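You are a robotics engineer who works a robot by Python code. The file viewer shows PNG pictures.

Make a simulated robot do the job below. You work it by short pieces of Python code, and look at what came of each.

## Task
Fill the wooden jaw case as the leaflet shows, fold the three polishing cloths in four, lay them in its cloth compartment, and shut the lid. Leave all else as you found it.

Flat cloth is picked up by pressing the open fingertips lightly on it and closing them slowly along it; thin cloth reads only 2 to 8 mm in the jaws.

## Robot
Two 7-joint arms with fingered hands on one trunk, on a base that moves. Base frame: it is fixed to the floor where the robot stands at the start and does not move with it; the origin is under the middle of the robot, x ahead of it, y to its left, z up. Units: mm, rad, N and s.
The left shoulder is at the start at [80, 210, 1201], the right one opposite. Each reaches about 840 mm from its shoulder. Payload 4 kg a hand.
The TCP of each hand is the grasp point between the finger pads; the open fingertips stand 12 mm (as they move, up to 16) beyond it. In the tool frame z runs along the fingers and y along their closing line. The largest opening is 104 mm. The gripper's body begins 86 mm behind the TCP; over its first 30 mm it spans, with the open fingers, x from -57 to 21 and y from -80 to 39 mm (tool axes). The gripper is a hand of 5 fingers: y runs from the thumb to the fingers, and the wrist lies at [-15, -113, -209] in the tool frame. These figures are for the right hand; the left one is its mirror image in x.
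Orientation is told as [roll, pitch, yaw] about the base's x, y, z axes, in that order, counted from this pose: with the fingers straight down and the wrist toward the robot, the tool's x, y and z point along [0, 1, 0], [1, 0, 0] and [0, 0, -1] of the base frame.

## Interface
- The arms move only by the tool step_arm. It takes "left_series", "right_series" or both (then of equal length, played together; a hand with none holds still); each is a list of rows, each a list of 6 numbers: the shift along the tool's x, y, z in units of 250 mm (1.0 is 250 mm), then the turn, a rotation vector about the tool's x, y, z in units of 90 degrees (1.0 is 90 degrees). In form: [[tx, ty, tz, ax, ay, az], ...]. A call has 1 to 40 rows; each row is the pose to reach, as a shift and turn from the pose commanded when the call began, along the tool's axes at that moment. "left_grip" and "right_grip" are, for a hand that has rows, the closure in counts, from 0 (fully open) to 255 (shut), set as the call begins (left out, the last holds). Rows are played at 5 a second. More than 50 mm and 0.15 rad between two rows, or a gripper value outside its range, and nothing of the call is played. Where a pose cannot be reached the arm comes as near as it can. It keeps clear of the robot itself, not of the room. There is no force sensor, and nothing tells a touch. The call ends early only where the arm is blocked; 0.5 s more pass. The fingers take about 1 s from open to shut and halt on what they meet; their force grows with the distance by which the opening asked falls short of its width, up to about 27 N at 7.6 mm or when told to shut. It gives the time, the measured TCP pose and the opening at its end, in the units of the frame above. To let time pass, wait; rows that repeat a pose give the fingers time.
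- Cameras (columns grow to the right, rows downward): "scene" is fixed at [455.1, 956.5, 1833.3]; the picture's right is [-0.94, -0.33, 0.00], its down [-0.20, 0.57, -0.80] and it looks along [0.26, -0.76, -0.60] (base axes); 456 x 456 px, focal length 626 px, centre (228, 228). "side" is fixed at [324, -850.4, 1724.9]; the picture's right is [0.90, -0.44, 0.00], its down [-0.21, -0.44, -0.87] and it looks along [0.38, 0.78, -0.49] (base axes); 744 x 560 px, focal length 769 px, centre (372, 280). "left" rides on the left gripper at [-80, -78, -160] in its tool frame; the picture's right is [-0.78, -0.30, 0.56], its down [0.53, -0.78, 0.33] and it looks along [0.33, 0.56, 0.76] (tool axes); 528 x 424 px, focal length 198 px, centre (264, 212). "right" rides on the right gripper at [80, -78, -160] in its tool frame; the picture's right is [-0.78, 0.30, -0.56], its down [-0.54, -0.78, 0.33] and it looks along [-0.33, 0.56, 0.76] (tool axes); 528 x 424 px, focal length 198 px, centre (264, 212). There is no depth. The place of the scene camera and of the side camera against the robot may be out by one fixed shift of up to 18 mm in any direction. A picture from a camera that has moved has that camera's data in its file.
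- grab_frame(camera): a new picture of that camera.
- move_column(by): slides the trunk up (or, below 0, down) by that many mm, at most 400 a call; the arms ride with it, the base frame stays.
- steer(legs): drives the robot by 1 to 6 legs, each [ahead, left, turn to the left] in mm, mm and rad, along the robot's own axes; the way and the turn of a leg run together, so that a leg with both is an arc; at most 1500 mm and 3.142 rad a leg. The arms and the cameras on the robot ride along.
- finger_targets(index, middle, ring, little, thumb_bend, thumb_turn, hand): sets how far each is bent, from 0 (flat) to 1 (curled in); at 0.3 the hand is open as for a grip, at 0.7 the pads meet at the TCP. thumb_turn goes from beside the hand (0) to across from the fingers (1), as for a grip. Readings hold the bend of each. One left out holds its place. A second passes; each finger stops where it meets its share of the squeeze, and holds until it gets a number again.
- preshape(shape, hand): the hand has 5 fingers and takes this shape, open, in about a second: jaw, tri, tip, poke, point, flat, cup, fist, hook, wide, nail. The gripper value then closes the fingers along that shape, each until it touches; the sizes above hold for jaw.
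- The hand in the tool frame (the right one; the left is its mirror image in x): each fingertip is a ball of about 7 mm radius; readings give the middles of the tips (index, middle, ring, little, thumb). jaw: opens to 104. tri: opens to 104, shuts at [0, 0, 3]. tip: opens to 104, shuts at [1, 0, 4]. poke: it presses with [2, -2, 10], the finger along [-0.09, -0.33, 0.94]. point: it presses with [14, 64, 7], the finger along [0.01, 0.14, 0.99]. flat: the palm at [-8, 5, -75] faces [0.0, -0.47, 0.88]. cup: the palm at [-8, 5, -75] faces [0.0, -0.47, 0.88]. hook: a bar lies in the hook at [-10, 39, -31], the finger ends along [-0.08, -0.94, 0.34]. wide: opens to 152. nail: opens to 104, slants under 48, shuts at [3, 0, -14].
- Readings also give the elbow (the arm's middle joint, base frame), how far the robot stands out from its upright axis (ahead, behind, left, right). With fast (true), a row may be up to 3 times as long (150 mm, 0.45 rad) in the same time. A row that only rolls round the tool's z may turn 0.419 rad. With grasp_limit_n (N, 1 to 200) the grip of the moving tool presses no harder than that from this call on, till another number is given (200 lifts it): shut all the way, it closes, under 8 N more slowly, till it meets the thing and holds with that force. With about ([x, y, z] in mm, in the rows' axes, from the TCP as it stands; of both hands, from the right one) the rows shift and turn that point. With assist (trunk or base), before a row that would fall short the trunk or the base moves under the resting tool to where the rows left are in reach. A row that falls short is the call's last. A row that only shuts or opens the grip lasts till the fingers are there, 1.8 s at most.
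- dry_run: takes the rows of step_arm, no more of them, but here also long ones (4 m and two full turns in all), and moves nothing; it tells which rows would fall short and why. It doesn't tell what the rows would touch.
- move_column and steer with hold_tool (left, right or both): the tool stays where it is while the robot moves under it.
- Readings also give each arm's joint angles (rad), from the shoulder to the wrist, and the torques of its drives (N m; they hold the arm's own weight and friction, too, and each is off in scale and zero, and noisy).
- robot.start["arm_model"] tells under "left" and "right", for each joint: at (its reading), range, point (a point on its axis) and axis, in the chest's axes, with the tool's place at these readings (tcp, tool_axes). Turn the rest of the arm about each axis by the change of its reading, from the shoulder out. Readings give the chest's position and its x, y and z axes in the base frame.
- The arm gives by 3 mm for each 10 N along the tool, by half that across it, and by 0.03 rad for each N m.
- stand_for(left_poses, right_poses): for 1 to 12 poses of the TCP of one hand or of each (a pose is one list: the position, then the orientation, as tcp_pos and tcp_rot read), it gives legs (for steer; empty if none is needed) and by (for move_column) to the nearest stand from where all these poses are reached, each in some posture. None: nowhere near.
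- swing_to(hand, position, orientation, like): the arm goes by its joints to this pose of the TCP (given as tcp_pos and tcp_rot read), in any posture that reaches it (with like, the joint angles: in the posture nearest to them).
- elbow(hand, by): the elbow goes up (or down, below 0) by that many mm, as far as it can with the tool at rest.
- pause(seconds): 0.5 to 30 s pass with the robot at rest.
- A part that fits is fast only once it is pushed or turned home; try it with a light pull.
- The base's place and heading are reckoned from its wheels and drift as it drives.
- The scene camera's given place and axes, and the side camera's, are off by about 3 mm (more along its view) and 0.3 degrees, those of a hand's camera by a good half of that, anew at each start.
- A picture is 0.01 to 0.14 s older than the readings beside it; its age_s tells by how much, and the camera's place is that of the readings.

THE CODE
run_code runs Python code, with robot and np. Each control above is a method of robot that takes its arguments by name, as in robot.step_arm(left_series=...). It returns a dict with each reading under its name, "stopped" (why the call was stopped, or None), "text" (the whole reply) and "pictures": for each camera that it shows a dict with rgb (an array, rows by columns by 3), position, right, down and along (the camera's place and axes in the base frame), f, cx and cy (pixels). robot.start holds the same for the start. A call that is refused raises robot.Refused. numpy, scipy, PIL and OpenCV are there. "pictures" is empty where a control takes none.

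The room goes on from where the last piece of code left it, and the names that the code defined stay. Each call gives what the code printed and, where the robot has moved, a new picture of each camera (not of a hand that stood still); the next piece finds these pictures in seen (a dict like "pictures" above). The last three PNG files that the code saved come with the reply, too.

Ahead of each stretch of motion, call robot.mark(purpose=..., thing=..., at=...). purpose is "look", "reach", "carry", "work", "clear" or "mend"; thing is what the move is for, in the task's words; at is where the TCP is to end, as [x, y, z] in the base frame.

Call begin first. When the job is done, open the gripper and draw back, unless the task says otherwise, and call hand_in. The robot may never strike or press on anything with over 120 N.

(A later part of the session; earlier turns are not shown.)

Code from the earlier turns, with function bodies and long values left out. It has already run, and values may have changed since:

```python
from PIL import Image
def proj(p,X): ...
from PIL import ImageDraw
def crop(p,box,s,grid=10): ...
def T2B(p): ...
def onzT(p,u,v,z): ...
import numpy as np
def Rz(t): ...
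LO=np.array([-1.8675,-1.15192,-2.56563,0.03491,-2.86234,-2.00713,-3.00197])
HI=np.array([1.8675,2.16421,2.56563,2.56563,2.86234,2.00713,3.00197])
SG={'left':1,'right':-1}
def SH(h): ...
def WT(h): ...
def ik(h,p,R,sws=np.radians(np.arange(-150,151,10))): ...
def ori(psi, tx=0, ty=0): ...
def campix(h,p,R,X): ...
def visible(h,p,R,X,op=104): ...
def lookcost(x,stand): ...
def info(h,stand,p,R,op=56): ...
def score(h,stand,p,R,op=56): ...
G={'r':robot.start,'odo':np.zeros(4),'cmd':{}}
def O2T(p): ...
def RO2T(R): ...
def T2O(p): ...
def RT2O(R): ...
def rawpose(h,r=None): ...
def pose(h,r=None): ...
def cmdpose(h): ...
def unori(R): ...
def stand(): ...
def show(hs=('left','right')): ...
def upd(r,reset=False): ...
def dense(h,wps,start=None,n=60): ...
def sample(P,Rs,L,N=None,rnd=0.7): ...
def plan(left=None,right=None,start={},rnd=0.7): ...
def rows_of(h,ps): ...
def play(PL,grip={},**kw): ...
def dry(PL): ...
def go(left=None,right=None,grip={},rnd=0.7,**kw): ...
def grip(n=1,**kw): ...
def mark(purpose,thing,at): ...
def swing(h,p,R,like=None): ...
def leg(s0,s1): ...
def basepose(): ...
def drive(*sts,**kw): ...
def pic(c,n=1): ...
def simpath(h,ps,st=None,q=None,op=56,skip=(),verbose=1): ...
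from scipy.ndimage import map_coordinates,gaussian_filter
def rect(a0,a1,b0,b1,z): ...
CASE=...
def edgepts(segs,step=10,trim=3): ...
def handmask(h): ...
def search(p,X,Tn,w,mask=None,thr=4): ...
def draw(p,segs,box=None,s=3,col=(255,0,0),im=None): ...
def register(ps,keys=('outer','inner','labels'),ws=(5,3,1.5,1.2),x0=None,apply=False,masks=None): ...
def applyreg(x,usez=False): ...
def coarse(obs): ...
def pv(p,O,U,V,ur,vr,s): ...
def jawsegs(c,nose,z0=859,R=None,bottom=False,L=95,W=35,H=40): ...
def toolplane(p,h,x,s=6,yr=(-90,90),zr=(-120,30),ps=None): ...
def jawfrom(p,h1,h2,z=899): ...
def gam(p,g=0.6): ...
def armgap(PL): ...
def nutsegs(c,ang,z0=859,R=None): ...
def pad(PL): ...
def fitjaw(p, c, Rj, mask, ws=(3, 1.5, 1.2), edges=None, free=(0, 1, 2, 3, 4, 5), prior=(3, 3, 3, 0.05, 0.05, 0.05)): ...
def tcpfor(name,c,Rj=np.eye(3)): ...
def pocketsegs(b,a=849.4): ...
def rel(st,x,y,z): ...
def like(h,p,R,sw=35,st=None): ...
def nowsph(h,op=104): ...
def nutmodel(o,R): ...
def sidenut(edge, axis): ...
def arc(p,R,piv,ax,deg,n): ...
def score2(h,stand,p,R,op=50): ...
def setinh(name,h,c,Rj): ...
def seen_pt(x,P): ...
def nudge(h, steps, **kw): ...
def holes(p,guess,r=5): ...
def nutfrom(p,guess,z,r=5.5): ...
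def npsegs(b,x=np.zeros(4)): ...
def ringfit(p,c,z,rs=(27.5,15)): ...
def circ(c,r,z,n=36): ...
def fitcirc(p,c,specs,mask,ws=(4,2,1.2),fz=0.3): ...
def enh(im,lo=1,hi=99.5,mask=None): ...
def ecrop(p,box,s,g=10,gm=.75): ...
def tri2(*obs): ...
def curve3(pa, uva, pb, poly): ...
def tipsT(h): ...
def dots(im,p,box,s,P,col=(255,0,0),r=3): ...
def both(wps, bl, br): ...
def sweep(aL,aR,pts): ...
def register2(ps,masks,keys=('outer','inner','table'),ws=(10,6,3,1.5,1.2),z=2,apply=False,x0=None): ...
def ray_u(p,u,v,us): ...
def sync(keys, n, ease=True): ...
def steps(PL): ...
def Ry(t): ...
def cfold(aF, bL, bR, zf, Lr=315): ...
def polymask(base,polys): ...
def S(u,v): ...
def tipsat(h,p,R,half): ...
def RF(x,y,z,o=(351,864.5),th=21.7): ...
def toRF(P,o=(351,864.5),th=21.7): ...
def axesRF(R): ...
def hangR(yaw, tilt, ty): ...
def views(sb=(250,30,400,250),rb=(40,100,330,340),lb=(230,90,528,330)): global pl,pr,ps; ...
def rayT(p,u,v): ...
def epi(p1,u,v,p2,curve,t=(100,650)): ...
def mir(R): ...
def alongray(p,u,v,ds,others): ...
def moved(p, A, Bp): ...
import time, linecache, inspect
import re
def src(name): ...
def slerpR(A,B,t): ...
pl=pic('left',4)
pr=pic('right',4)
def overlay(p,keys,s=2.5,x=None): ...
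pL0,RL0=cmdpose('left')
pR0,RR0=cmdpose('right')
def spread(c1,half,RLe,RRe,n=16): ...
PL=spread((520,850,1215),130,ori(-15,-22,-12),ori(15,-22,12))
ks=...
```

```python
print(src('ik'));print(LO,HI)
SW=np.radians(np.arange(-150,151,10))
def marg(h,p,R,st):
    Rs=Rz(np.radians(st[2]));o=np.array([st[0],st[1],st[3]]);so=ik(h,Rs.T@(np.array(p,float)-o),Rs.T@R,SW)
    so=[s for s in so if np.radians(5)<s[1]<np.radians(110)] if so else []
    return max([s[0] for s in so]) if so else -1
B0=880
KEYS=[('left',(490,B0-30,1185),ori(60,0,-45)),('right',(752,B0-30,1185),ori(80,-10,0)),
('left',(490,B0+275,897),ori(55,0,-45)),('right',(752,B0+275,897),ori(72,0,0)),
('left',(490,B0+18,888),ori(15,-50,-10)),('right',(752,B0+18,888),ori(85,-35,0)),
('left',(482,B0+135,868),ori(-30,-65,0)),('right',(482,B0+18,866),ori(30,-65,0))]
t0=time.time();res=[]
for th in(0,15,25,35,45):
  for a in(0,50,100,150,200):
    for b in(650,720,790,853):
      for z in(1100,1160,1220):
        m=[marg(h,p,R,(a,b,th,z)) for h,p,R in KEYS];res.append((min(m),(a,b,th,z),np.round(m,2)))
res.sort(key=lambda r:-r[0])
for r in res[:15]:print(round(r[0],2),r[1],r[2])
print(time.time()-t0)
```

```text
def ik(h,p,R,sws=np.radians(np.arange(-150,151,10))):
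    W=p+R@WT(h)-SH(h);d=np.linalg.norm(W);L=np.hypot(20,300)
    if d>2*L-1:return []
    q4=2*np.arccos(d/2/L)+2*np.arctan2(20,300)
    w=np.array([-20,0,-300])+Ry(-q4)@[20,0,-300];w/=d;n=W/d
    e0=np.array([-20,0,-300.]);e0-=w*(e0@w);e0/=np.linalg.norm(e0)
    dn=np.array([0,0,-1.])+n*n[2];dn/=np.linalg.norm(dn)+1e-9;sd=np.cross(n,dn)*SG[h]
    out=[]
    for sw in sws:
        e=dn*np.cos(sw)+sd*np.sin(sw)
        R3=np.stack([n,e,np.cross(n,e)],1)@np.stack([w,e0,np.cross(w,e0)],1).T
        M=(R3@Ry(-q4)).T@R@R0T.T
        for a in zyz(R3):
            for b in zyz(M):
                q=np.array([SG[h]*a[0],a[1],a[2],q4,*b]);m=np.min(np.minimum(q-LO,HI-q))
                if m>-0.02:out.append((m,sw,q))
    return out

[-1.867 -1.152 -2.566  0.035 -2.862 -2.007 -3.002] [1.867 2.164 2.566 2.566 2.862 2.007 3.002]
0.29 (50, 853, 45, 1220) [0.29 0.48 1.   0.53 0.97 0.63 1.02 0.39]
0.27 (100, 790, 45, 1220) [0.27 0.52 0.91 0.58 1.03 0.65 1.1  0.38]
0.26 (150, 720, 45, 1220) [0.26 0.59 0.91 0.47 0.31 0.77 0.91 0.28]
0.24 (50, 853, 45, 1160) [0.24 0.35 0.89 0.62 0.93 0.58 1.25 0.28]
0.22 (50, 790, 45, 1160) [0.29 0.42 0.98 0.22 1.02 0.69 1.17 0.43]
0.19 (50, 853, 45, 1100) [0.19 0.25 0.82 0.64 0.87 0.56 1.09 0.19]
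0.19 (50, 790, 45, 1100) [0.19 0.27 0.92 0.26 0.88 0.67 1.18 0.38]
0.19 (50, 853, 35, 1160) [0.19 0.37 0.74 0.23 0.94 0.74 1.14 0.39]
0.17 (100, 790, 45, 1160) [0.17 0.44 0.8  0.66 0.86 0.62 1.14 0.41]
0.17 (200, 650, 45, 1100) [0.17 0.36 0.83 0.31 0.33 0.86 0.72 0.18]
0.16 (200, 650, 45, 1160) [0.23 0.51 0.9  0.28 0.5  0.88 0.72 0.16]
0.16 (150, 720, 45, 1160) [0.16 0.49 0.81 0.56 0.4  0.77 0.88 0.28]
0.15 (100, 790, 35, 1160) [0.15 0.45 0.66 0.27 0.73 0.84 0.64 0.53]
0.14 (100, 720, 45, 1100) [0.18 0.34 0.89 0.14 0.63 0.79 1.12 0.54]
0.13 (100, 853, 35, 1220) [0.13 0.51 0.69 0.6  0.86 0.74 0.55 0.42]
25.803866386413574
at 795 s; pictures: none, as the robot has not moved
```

```python
print([l for l in G['r']['text'].split('\n')][:30])
B0=850
KEYS=[('left',(490,B0-10,1170),ori(55,0,-35)),('right',(752,B0-10,1170),ori(80,-10,0)),
('left',(490,B0+275,897),ori(55,0,-45)),('right',(752,B0+275,897),ori(72,0,0)),
('left',(490,B0+18,888),ori(15,-50,-10)),('right',(752,B0+18,888),ori(85,-35,0)),
('left',(482,B0+135,868),ori(-30,-65,0)),('right',(482,B0+18,866),ori(30,-65,0))]
res=[]
for th in(45,52,60):
  for a in(10,50,90):
    for b in(780,820,853,890):
      for z in(1220,1270):
        m=[marg(h,p,R,(a,b,th,z)) for h,p,R in KEYS];res.append((min(m),(a,b,th,z),np.round(m,2)))
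res.sort(key=lambda r:-r[0])
for r in res[:14]:print(round(r[0],2),r[1],r[2])
```

```text
['time_s: 782.6', 'left_tcp_pos: [644.9, 747.2, 1321.0]', 'left_tcp_rot: [-0.756, -0.234, -0.391]', 'left_opening: 0.4', 'left_shape: tri', 'left_bend: [0.7, 0.71, 1.0, 1.0, 0.7, 1.0]', 'left_fingertips: [[-9.8, 2.7, 3.6], [8.3, 2.7, 5.4], [24.9, -4.1, -64.3], [37.4, -5.7, -69.7], [0.3, -3.1, 3.8]]', 'left_joint angles: [0.644, 1.733, -0.929, 1.491, 1.632, -1.087, 0.899]', 'left_joint torques: [-0.75, 10.1, 4.33, -1.68, -0.22, 1.31, 0.08]', 'left_elbow: [477.7, 1171.1, 1259.0]', 'right_tcp_pos: [677.4, 684.1, 1058.3]', 'right_tcp_rot: [1.084, -0.003, 0.493]', 'right_opening: 0.0', 'right_shape: tri', 'right_bend: [0.71, 0.7, 1.0, 1.0, 0.7, 1.0]', 'right_fingertips: [[9.1, 0.3, 4.4], [-9.5, 5.0, 4.1], [-24.8, -5.1, -66.2], [-37.2, -5.3, -69.7], [-1.7, -1.3, 3.1]]', 'right_joint angles: [0.41, 1.173, -0.904, 0.78, 1.977, -1.414, -0.11]', 'right_joint torques: [-0.65, 14.39, 3.58, 3.03, 1.03, 0.1, -0.06]', 'right_elbow: [367.1, 444.7, 1092.5]', 'trunk travel left (down, up): [-596.0, 244.0]', 'robot x, y, heading: [104.4, 829.6, -0.171]', 'stands out: [674.0, 270.0, 478.0, 405.0]', 'chest position: [110.8, 825.0, 1221.3]', 'chest axes: [[0.9855, -0.1694, -0.0034], [0.1695, 0.9855, -0.0001], [0.0033, -0.0005, 1.0]]']
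0.41 (50, 820, 52, 1270) [0.43 0.41 1.22 0.6  0.98 0.53 0.63 0.48]
0.4 (50, 780, 52, 1270) [0.47 0.47 1.25 0.4  1.07 0.58 0.55 0.49]
0.39 (50, 780, 52, 1220) [0.39 0.46 1.17 0.53 1.14 0.56 0.84 0.39]
0.38 (50, 820, 52, 1220) [0.38 0.38 1.11 0.7  0.99 0.5  0.9  0.38]
0.38 (10, 780, 60, 1220) [0.49 0.38 1.04 0.39 1.01 0.47 0.4  0.45]
0.37 (50, 853, 45, 1270) [0.37 0.49 1.09 0.55 0.87 0.43 0.8  0.51]
0.37 (10, 820, 52, 1220) [0.41 0.47 1.25 0.37 1.   0.38 0.7  0.48]
0.36 (50, 820, 45, 1270) [0.36 0.54 1.12 0.39 0.99 0.48 0.77 0.49]
0.35 (50, 853, 52, 1270) [0.41 0.35 1.19 0.72 0.88 0.46 0.68 0.52]
0.35 (90, 780, 45, 1270) [0.35 0.53 1.03 0.5  1.11 0.68 0.87 0.4 ]
0.34 (90, 853, 45, 1270) [0.34 0.42 0.94 0.82 0.85 0.54 0.96 0.43]
0.33 (50, 853, 52, 1220) [0.36 0.33 1.07 0.81 0.9  0.46 0.94 0.42]
0.33 (10, 820, 60, 1220) [0.48 0.33 1.11 0.57 0.93 0.39 0.51 0.5 ]
0.33 (50, 890, 45, 1270) [0.38 0.43 1.07 0.69 0.8  0.33 0.82 0.56]
at 795 s; pictures: none, as the robot has not moved
```

```python
SW=np.radians(np.arange(10,111,12.5))
def marg(h,p,R,st):
    Rs=Rz(np.radians(st[2]));o=np.array([st[0],st[1],st[3]]);pr_=Rs.T@(np.array(p,float)-o);Rr=Rs.T@R
    W=pr_+Rr@WT(h);d=np.linalg.norm(W-SH(h))
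    m0=min((W[0]-200)/150,(W[1]*SG[h]+150)/200,(600-d)/60)
    if m0<0:return m0
    so=ik(h,pr_,Rr,SW)
    return min(m0,max([s[0] for s in so]) if so else -1)
def keysAway(B0):return [('left',(490,B0-10,1170),[ori(55,0,-35),ori(70,0,-30),ori(70,0,-50)]),('right',(752,B0-10,1170),[ori(80,-10,0)]),
('left',(490,B0+275,897),[ori(55,0,-45)]),('right',(752,B0+275,897),[ori(72,0,0),ori(60,-15,0)]),
('left',(490,B0+18,888),[ori(15,-50,-10),ori(40,-35,-10)]),('right',(752,B0+18,888),[ori(85,-35,0)]),
('left',(482,B0+135,868),[ori(-30,-65,0)]),('right',(482,B0+18,866),[ori(30,-65,0),ori(45,-65,0)])]
def keysTow(B1):return [('left',(490,B1+20,1170),[ori(55,0,-35),ori(55,-15,-35)]),('right',(752,B1+20,1170),[ori(80,-10,0),ori(70,-25,0)]),
('left',(490,B1-275,897),[ori(40,-20,-25),ori(55,-10,-25)]),('right',(752,B1-275,897),[ori(80,-20,0)]),
('left',(490,B1-18,888),[ori(55,0,-30)]),('right',(752,B1-18,888),[ori(75,0,0)]),
('left',(482,B1-18,866),[ori(-30,-65,0)]),('right',(482,B1-135,868),[ori(30,-65,0),ori(45,-65,0)])]
for nm,KEYS in(('away',keysAway(850)),('toward',keysTow(1125))):
    res=[]
    for th in(15,25,35,45,55):
      for a in(0,50,100,150,200):
        for b in(560,630,700,780,853):
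          for z in(1150,1230):
            m=[]
            for h,p,Rs_ in KEYS:
                m.append(max(marg(h,p,R,(a,b,th,z)) for R in Rs_))
                if m[-1]<0:break
            res.append((min(m),(a,b,th,z),np.round(m,2)))
    res.sort(key=lambda r:-r[0]);print(nm)
    for r in res[:8]:print(round(r[0],2),r[1],r[2])
```

```text
away
0.14 (50, 630, 55, 1150) [0.22 0.44 1.04 0.29 0.47 0.79 0.62 0.14]
0.14 (150, 560, 55, 1150) [0.39 0.49 1.13 0.46 0.56 0.85 0.73 0.14]
0.14 (150, 560, 55, 1230) [0.49 0.68 0.99 0.19 0.53 0.94 0.19 0.14]
0.07 (50, 780, 25, 1150) [0.16 0.39 0.64 0.1  0.1  0.58 0.58 0.07]
0.03 (100, 630, 45, 1150) [0.32 0.46 1.12 0.27 0.36 0.9  1.03 0.03]
0.02 (0, 780, 35, 1150) [0.02 0.11 0.96 0.04 0.21 0.27 1.2  0.09]
-0.0 (100, 630, 45, 1230) [ 0.45  0.64  1.25 -0.  ]
-0.0 (50, 700, 15, 1230) [ 0.27 -0.  ]
toward
0.18 (150, 630, 55, 1150) [0.64 0.69 0.18 0.68 1.03 0.57 0.35 0.42]
0.13 (100, 700, 45, 1150) [0.55 0.63 0.13 0.73 0.91 0.31 0.85 0.28]
0.1 (100, 700, 45, 1230) [0.69 0.77 0.13 0.77 1.02 0.1  0.42 0.28]
0.05 (150, 630, 45, 1150) [0.65 0.49 0.23 0.84 0.91 0.05 0.66 0.37]
-0.0 (100, 560, 55, 1230) [ 0.85 -0.  ]
-0.0 (50, 700, 55, 1150) [ 0.61  0.59 -0.  ]
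-0.0 (50, 700, 55, 1230) [ 0.78  0.73 -0.  ]
-0.01 (200, 630, 45, 1150) [ 0.64  0.67 -0.01]
at 795 s; pictures: none, as the robot has not moved
```

```python
def frame(y,z):
    z=np.array(z,float);z/=np.linalg.norm(z);y=np.array(y,float);y-=z*(y@z);y/=np.linalg.norm(y);return np.stack([np.cross(y,z),y,z],1)
st=stand()
def allik(h,p,R,st=None):
    st=st or stand();Rs=Rz(np.radians(st[2]));o=np.array([st[0],st[1],st[3]]);so=ik(h,Rs.T@(np.array(p,float)-o),Rs.T@R,np.radians(np.arange(-30,121,15)))
    for m,sw,q in so:
        if m>.15:print('  ',h,round(np.degrees(sw)),round(m,2),q.round(2))
print('right palm up');allik('right',(482,705,867),frame([0,0,-1],[1,0.2,-0.1]))
print('right handshake');allik('right',(500,740,1050),frame([0,-1,0],[1,0,-0.5]))
print('right hang');allik('right',(600,790,1230),ori(10,-20,35))
print('right thumb under');allik('right',(482,995,867),ori(10,-70,0))
print('left fold');allik('left',(600,705,870),ori(-10,0,0))
print('left fold reversed');allik('left',(600,995,870),ori(-150,0,0))
```

```text
right palm up
   right -30 0.42 [ 1.01 -0.46 -0.87  1.96  0.05 -0.91  2.58]
   right 30 0.41 [-1.44 -0.46  0.87  1.96 -0.05 -0.91 -2.59]
   right 30 0.16 [ 1.7   0.46 -2.27  1.96 -0.05 -0.91 -2.59]
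   right 45 0.17 [-1.69 -0.63  0.95  1.96 -0.07 -0.92 -2.32]
   right 45 0.37 [ 1.45  0.63 -2.19  1.96 -0.07 -0.92 -2.32]
   right 60 0.37 [ 1.26  0.81 -2.19  1.96 -0.09 -0.94 -2.05]
   right 75 0.33 [ 1.09  0.98 -2.23  1.96 -0.09 -0.96 -1.78]
   right 90 0.26 [ 0.93  1.15 -2.3   1.96 -0.1  -0.98 -1.52]
   right 105 0.17 [ 0.77  1.3  -2.39  1.96 -0.09 -1.   -1.26]
right handshake
   right -30 0.35 [ 1.51 -0.57 -2.06  1.89 -1.52 -1.3   2.12]
   right -30 0.35 [ 1.51 -0.57 -2.06  1.89  1.62  1.3  -1.03]
   right -30 0.24 [-1.63  0.57  1.08  1.89 -1.52 -1.3   2.12]
   right -30 0.24 [-1.63  0.57  1.08  1.89  1.62  1.3  -1.03]
   right -15 0.5 [-1.34  0.41  0.67  1.89 -1.37 -1.51  2.14]
   right -15 0.5 [-1.34  0.41  0.67  1.89  1.77  1.51 -1.  ]
   right 0 0.3 [-0.79  0.34  0.    1.89 -1.22 -1.71  2.2 ]
   right 0 0.3 [-0.79  0.34  0.    1.89  1.92  1.71 -0.94]
right hang
   right -30 0.25 [-0.47  1.2   0.53  1.64  0.02 -1.76  0.14]
   right -15 0.27 [-0.28  1.12  0.27  1.64  0.23 -1.73  0.33]
   right 0 0.34 [-0.07  1.1   0.    1.64  0.43 -1.67  0.51]
   right 0 0.15 [-0.07  1.1   0.    1.64 -2.71  1.67 -2.63]
   right 15 0.43 [ 0.15  1.12 -0.27  1.64  0.62 -1.57  0.68]
   right 15 0.34 [ 0.15  1.12 -0.27  1.64 -2.52  1.57 -2.47]
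   right 30 0.56 [ 0.34  1.2  -0.53  1.64  0.79 -1.45  0.82]
   right 30 0.51 [ 0.34  1.2  -0.53  1.64 -2.35  1.45 -2.32]
   right 45 0.7 [ 0.5   1.31 -0.76  1.64  0.95 -1.3   0.95]
   right 45 0.67 [ 0.5   1.31 -0.76  1.64 -2.2   1.3  -2.19]
   right 60 0.71 [ 0.63  1.46 -0.96  1.64  1.09 -1.14  1.05]
   right 60 0.71 [ 0.63  1.46 -0.96  1.64 -2.05  1.14 -2.09]
   right 75 0.54 [ 0.72  1.63 -1.14  1.64  1.22 -0.97  1.14]
   right 75 0.54 [ 0.72  1.63 -1.14  1.64 -1.92  0.97 -2.  ]
   right 90 0.36 [ 0.79  1.81 -1.31  1.64  1.36 -0.78  1.21]
   right 90 0.36 [ 0.79  1.81 -1.31  1.64 -1.78  0.78 -1.93]
   right 105 0.17 [ 0.82  1.99 -1.48  1.64  1.5  -0.59  1.25]
   right 105 0.17 [ 0.82  1.99 -1.48  1.64 -1.64  0.59 -1.89]
right thumb under
   right -30 0.45 [ 1.41 -0.38 -2.05  0.93  0.4   0.95 -0.72]
   right -15 0.37 [-1.5   0.29  0.64  0.93 -2.44 -1.01  2.3 ]
   right -15 0.37 [-1.5   0.29  0.64  0.93  0.7   1.01 -0.84]
   right 0 0.7 [-1.08  0.25  0.    0.93 -2.16 -1.1   2.21]
   right 0 0.79 [-1.08  0.25  0.    0.93  0.98  1.1  -0.93]
   right 15 0.8 [-0.66  0.29 -0.64  0.93 -1.91 -1.21  2.15]
   right 15 0.8 [-0.66  0.29 -0.64  0.93  1.23  1.21 -0.99]
   right 30 0.69 [-0.43  0.38 -1.09  0.93 -1.66 -1.32  2.12]
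   right 30 0.69 [-0.43  0.38 -1.09  0.93  1.48  1.32 -1.02]
   right 45 0.57 [-0.34  0.49 -1.4   0.93 -1.43 -1.44  2.13]
   right 45 0.57 [-0.34  0.49 -1.4   0.93  1.71  1.44 -1.01]
   right 60 0.45 [-0.33  0.61 -1.65  0.93 -1.2  -1.55  2.16]
   right 60 0.45 [-0.33  0.61 -1.65  0.93  1.94  1.55 -0.99]
   right 75 0.35 [-0.37  0.73 -1.85  0.93 -0.96 -1.66  2.21]
   right 75 0.35 [-0.37  0.73 -1.85  0.93  2.18  1.66 -0.93]
   right 90 0.26 [-0.43  0.83 -2.04  0.93 -0.72 -1.74  2.29]
   right 90 0.26 [-0.43  0.83 -2.04  0.93  2.42  1.74 -0.85]
   right 105 0.2 [-0.51  0.93 -2.23  0.93 -0.46 -1.81  2.39]
   right 105 0.19 [-0.51  0.93 -2.23  0.93  2.68  1.81 -0.75]
   right 120 0.16 [-0.6   1.02 -2.41  0.93 -0.2  -1.85  2.51]
left fold
   left -30 0.81 [-0.92  0.94  0.64  0.85 -0.71 -1.05  0.34]
   left -30 0.2 [-0.92  0.94  0.64  0.85  2.43  1.05 -2.8 ]
   left -15 0.81 [-0.8   0.89  0.33  0.85 -0.52 -1.12  0.44]
   left -15 0.24 [-0.8   0.89  0.33  0.85  2.62  1.12 -2.7 ]
   left 0 0.81 [-0.66  0.88 -0.    0.85 -0.32 -1.16  0.55]
   left 15 0.81 [-0.52  0.89 -0.33  0.85 -0.13 -1.18  0.66]
   left 30 0.81 [-0.4   0.94 -0.64  0.85  0.07 -1.19  0.78]
   left 45 0.81 [-0.31  1.02 -0.93  0.85  0.26 -1.17  0.9 ]
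   left 60 0.81 [-0.25  1.11 -1.2   0.85  0.45 -1.13  1.01]
   left 60 0.18 [-0.25  1.11 -1.2   0.85 -2.69  1.13 -2.14]
   left 75 0.81 [-0.22  1.22 -1.45  0.85  0.65 -1.08  1.11]
   left 75 0.37 [-0.22  1.22 -1.45  0.85 -2.49  1.08 -2.03]
   left 90 0.81 [-0.22  1.32 -1.68  0.85  0.84 -1.    1.2 ]
   left 90 0.56 [-0.22  1.32 -1.68  0.85 -2.3   1.   -1.94]
   left 105 0.65 [-0.25  1.43 -1.92  0.85  1.03 -0.92  1.28]
   left 105 0.65 [-0.25  1.43 -1.92  0.85 -2.11  0.92 -1.86]
   left 120 0.41 [-0.3   1.52 -2.15  0.85  1.23 -0.82  1.34]
   left 120 0.41 [-0.3   1.52 -2.15  0.85 -1.91  0.82 -1.81]
left fold reversed
at 795 s; pictures: none, as the robot has not moved
```

```python
PL=spread((530,835,1205),130,ori(-15,-20,-15),ori(15,-20,10))
steps(PL);print(armgap(PL))
for h in PL:simpath(h,PL[h],op=5)
mark('work','brown polishing cloth, spread it for the first fold',(530,705,1205))
play(PL);show();time.sleep(3)
ps=pic('side',4);pr=pic('right',4);pl=pic('left',3)
ecrop(ps,(130,60,330,300),5).save('s.png');overlay(pl,('outer','inner','table')).save('l.png');overlay(pr,('outer','inner','table')).save('r.png')
```

```text
left max mm 13.3 max rad 0.04
right max mm 15.1 max rad 0.087
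[188, 191, 197, 203, 210, 216, 217, 216, 216, 216, 217, 218, 215, 200, 187, 178]
left rows 16 clear (80.2, 'wall2', 35, 12) margin (0.43, 2, 1) end sw 69 [ 0.91  1.55 -1.    1.93  1.18 -1.26  0.9 ]
right rows 16 clear (178.9, 'table', 11, 0) margin (0.63, 6, 0) end sw 63 [ 0.88  1.49 -0.94  1.9   1.16 -1.34  0.74]
left joints allow a turn about the tool's z of: [2.618, -0.175] | right joints allow a turn about the tool's z of: [1.396, -2.443]
t 800.0 stopped None stand [   8.8  854.9   -1.2 1220.3]
left [ 530.3  963.7 1208.5] [-15.2 -20.  -15.1] open 0.4 tri q [0.974, 1.686, -1.094, 1.923, 1.276, -1.121, 0.951] elb [ 249. 1318. 1243.]
right [ 529.6  705.2 1205.6] [ 15.2 -19.7  10.2] open 0.0 tri q [0.922, 1.553, -0.984, 1.895, 1.216, -1.269, 0.757] elb [ 248.  392. 1203.]
at 802 s; pictures: scene, right, left, side, s.png, l.png, r.png
```

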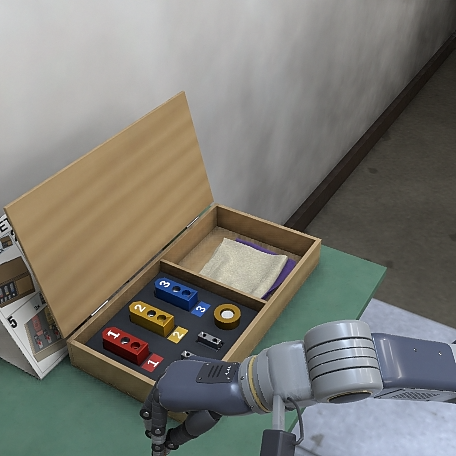

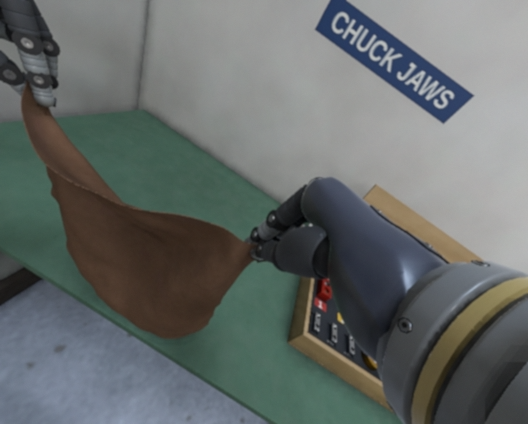

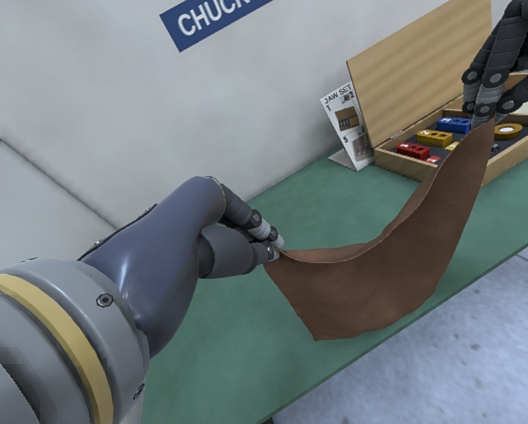

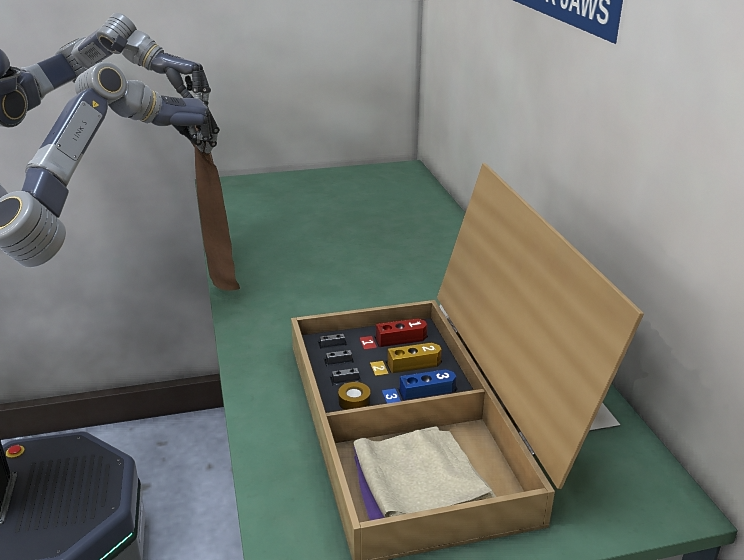

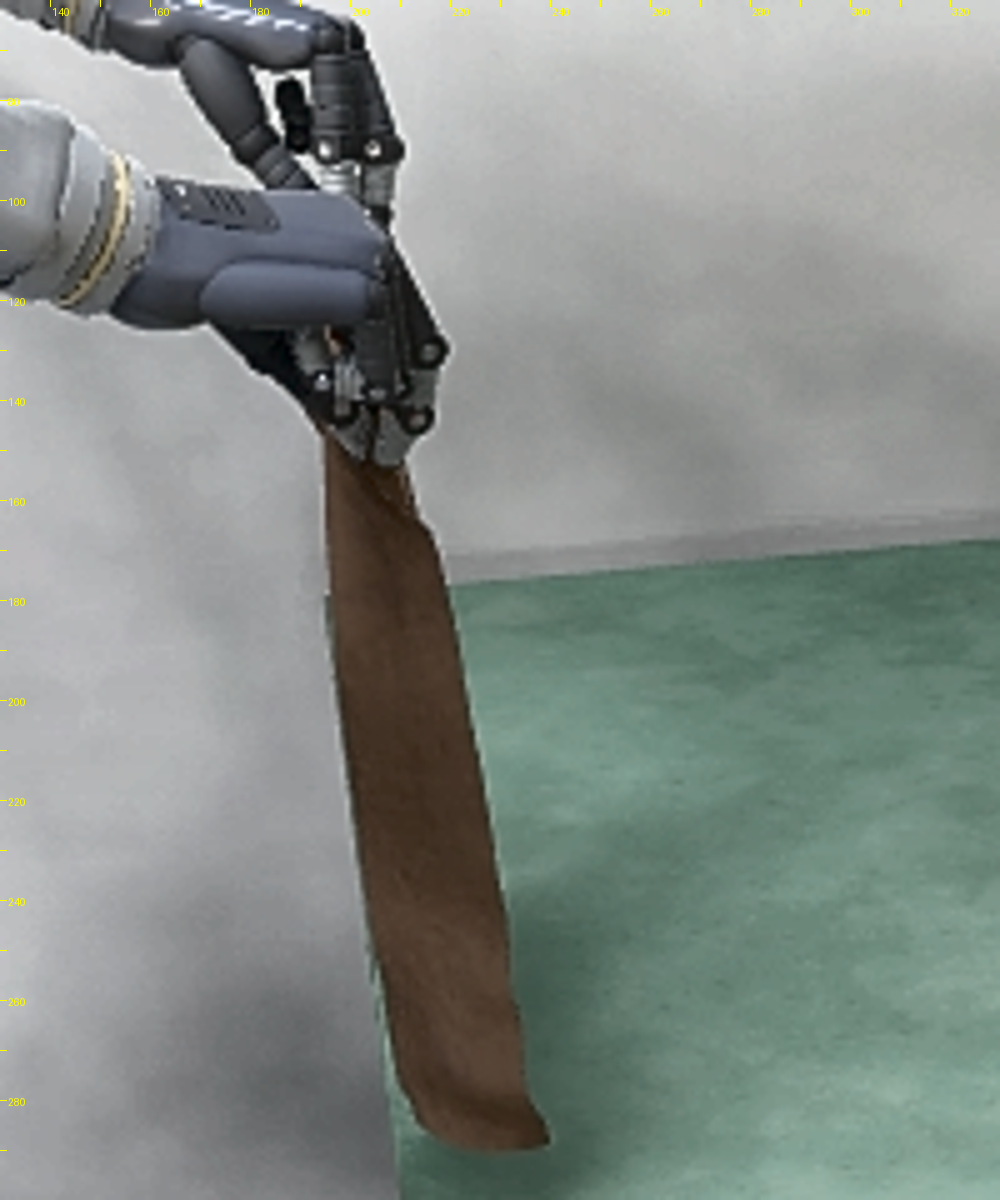

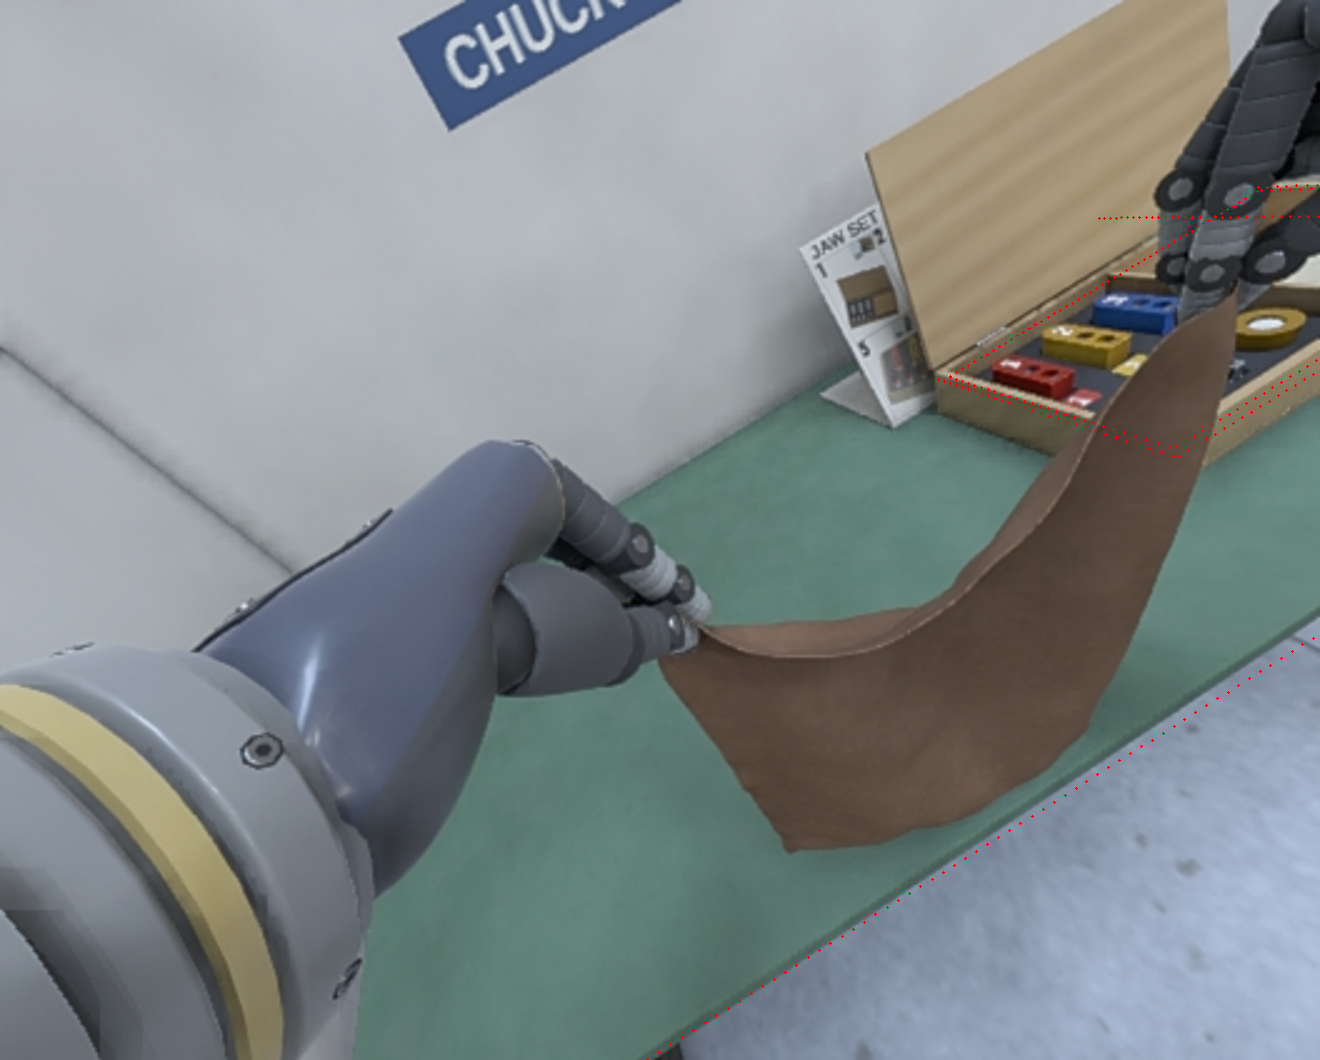

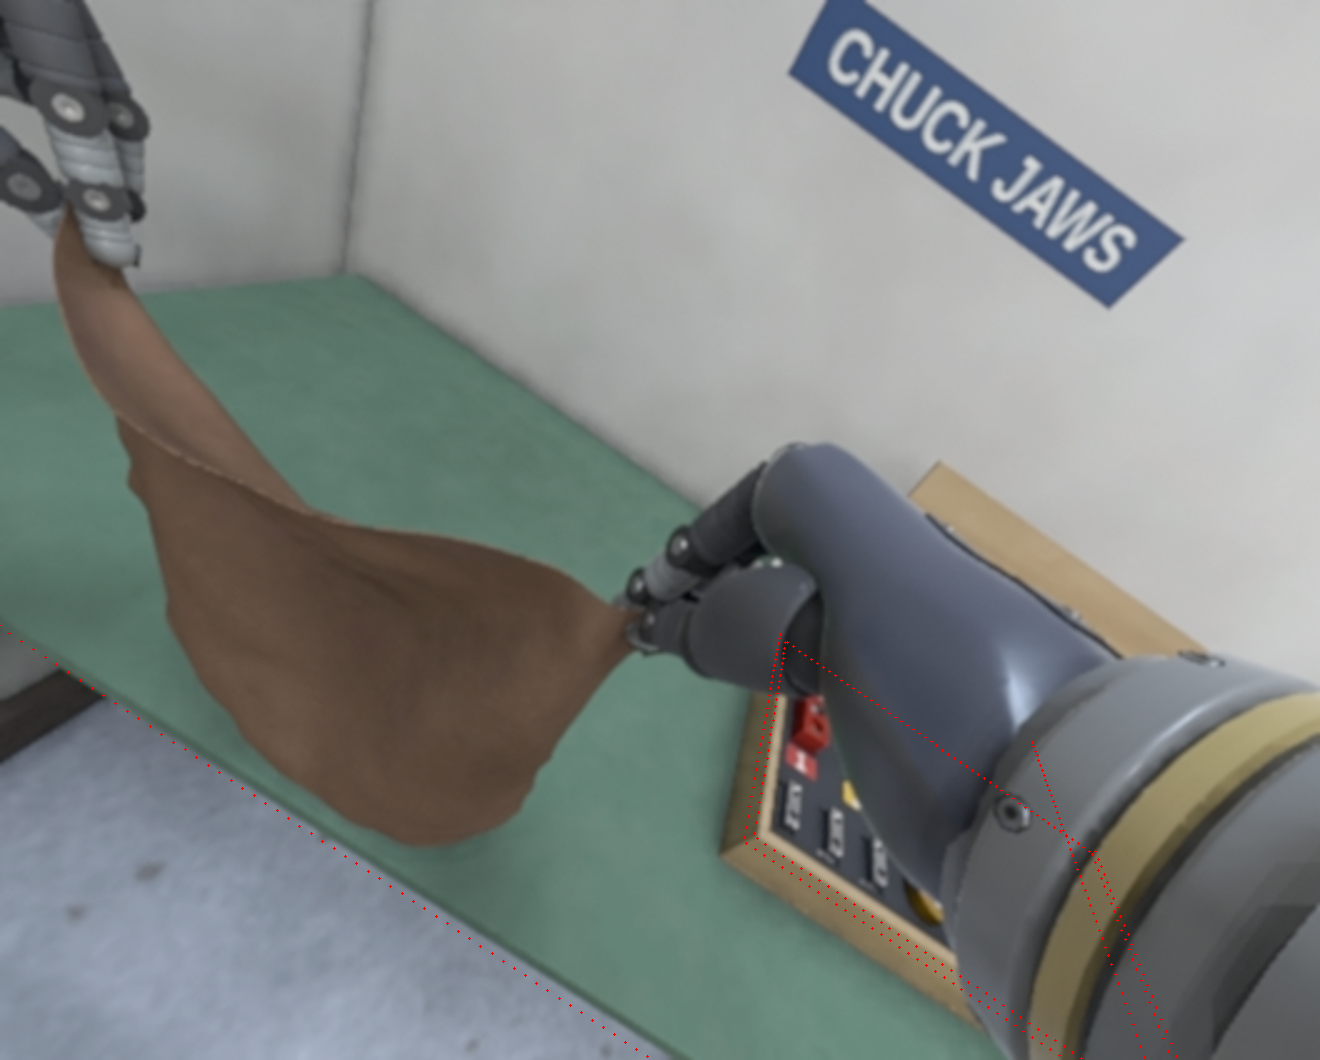

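```python
def polymask(polys,s=2.5):
    m=Image.new('L',(528,424),0);d=ImageDraw.Draw(m)
    for P in polys:d.polygon([(x/s,y/s) for x,y in P],fill=1)
    return np.array(m)>0
ml=polymask([[(1140,0),(1320,0),(1320,310),(1250,320),(1220,470),(1100,740),(780,870),(650,660),(920,590),(1060,430),(1170,310)],[(0,0),(1320,0),(1320,300),(0,300)]])
mr=polymask([[(600,560),(800,420),(1320,600),(1320,1060),(990,1060),(930,900),(830,800),(820,700),(630,670)]])
x=register2([pl,pr],[ml,mr],ws=(3,2,1.5,1.2),x0=(14,0,8))
x=register2([pl,pr],[ml,mr],ws=(3,2,1.5,1.2),x0=(20,3,12))
for p,nm,uv in((pl,'l',[(700,1025),(900,880),(1100,745),(1300,620)]),(pr,'r',[(30,640),(250,790),(450,915),(660,1045)])):
    print(nm,[onzT(p,u/2.5,v/2.5,859).round(0) for u,v in uv])
crop(gam(pl,.7),(250,230,528,424),5,10).save('l.png');crop(gam(pr,.7),(100,260,400,424),4.5,10).save('r.png')
```

```text
shift [15.8  -0.46  2.   13.05] 245 0.1
shift [15.91 -0.45  2.   13.18] 244 0.17
l [array([ 501., 1109.,  859.]), array([510., 924., 859.]), array([515., 733., 859.]), array([514., 541., 859.])]
r [array([ 504., 1052.,  859.]), array([502., 858., 859.]), array([505., 684., 859.]), array([510., 493., 859.])]
at 802 s; pictures: l.png, r.png
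```

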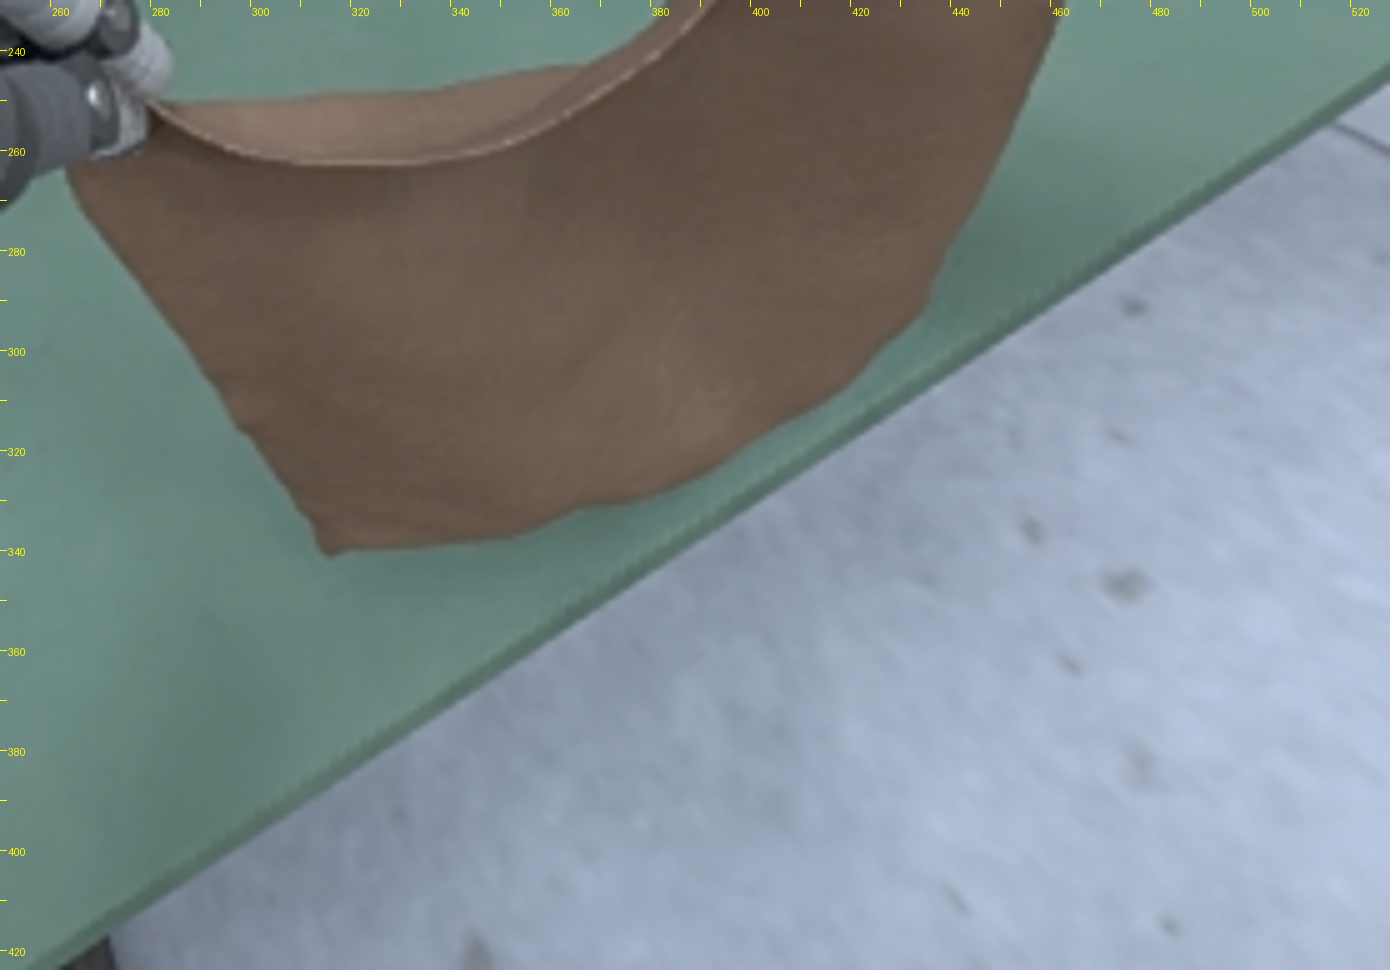

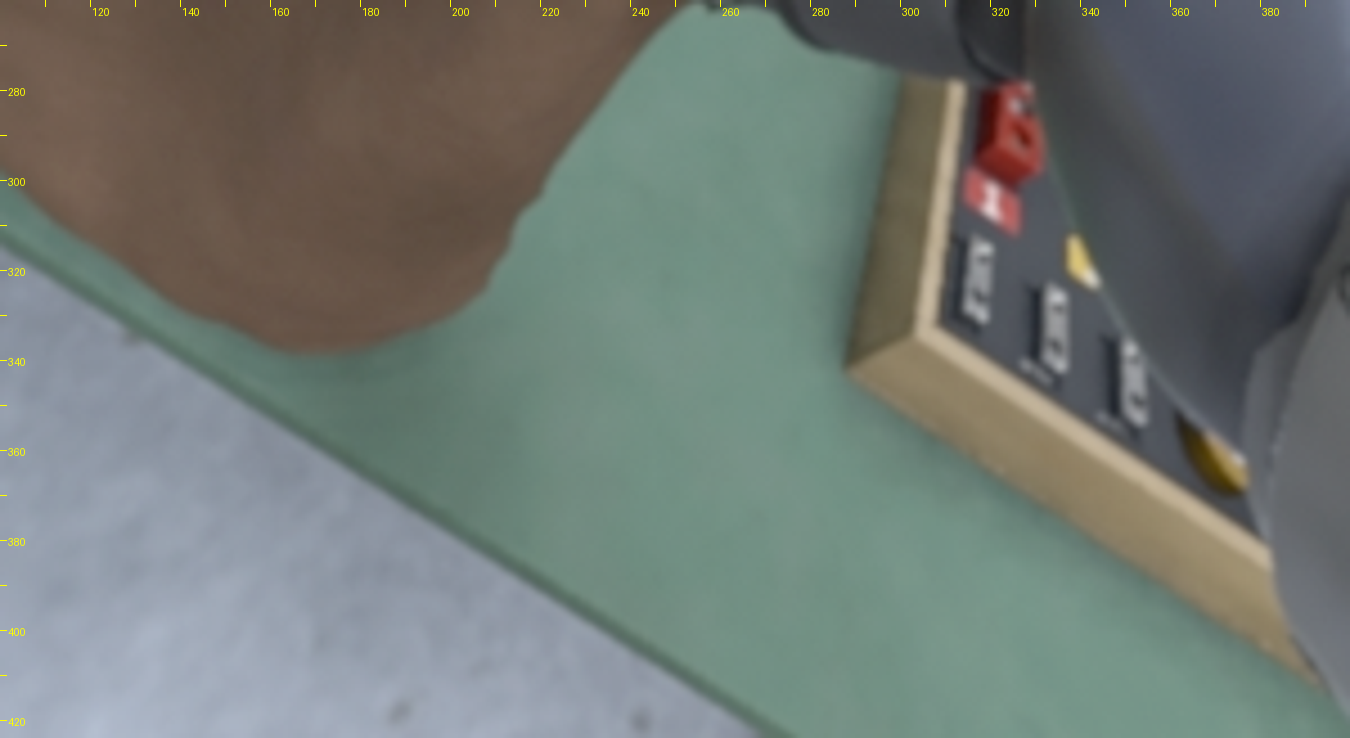

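```python
def edgeprof(p,bs,z=859):
    out=[]
    for b in bs:
        aa=np.arange(480,535,.5);acc=0
        for db in np.arange(-15,16,3):
            uv=proj(p,T2B(np.c_[aa,np.full_like(aa,b+db),np.full_like(aa,z)]))-.5
            acc=acc+map_coordinates(p['rgb'][...,1].astype(float),[uv[:,1],uv[:,0]],order=1,mode='nearest')
        g=np.gradient(gaussian_filter(acc/11,1.5));out.append((b,aa[np.argmin(g)],aa[np.argmax(g)]))
    return out
print(edgeprof(pl,[560,650,750,850,950,1050]));print(edgeprof(pr,[520,600,700,800,900,1000]))
x=register2([pl,pr],[ml,mr],keys=('outer','inner'),ws=(3,2,1.5,1.2),x0=(16,0,13))
```

```text
[(560, np.float64(508.5), np.float64(514.0)), (650, np.float64(507.0), np.float64(512.0)), (750, np.float64(505.5), np.float64(510.0)), (850, np.float64(504.0), np.float64(508.5)), (950, np.float64(502.0), np.float64(507.0)), (1050, np.float64(500.0), np.float64(505.5))]
[(520, np.float64(507.5), np.float64(512.5)), (600, np.float64(506.5), np.float64(511.5)), (700, np.float64(505.0), np.float64(510.0)), (800, np.float64(503.5), np.float64(508.5)), (900, np.float64(502.5), np.float64(507.5)), (1000, np.float64(520.5), np.float64(500.5))]
shift [15.48 -0.42  2.   14.95] 123 0.12
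at 802 s; pictures: none, as the robot has not moved
```

```python
applyreg([16.3,-0.5,2,13.5]);G['cmd'].clear();show()
ps=pic('side',4);pr=pic('right',4);pl=pic('left',3)
print(edgeprof(pl,[650,850,1050]))
print('left bottom',tri2((pl,315.5,341),(pr,51,189)))
print('right bottom',tri2((pl,435,292),(pr,208,323),(ps,239.5,288)))
ecrop(pr,(0,60,280,350),4.6).save('r.png');ecrop(pl,(250,90,528,350),4.6).save('l.png')
```

```text
odo [ 4.573 31.959  0.    -0.07 ]
t 800.0 stopped None stand [   1.1  866.1   -1.9 1220.3]
left [ 524.1  967.9 1208.5] [-15.9 -20.  -15.1] open 0.4 tri q [0.974, 1.686, -1.094, 1.923, 1.276, -1.121, 0.951] elb [ 247. 1326. 1243.]
right [ 519.9  709.4 1205.6] [ 14.4 -19.7  10.2] open 0.0 tri q [0.922, 1.553, -0.984, 1.895, 1.216, -1.269, 0.757] elb [ 234.  400. 1203.]
[(650, np.float64(497.0), np.float64(501.5)), (850, np.float64(496.0), np.float64(500.5)), (1050, np.float64(495.0), np.float64(500.5))]
[ 506.1  975.6 1073.6] miss [19.5, 19.5]
left bottom [ 506.086  975.596 1073.607]
[551.9 710.7 875.8] miss [44.5, 34.8, 15.7]
right bottom [551.91  710.659 875.795]
at 802 s; pictures: r.png, l.png
```

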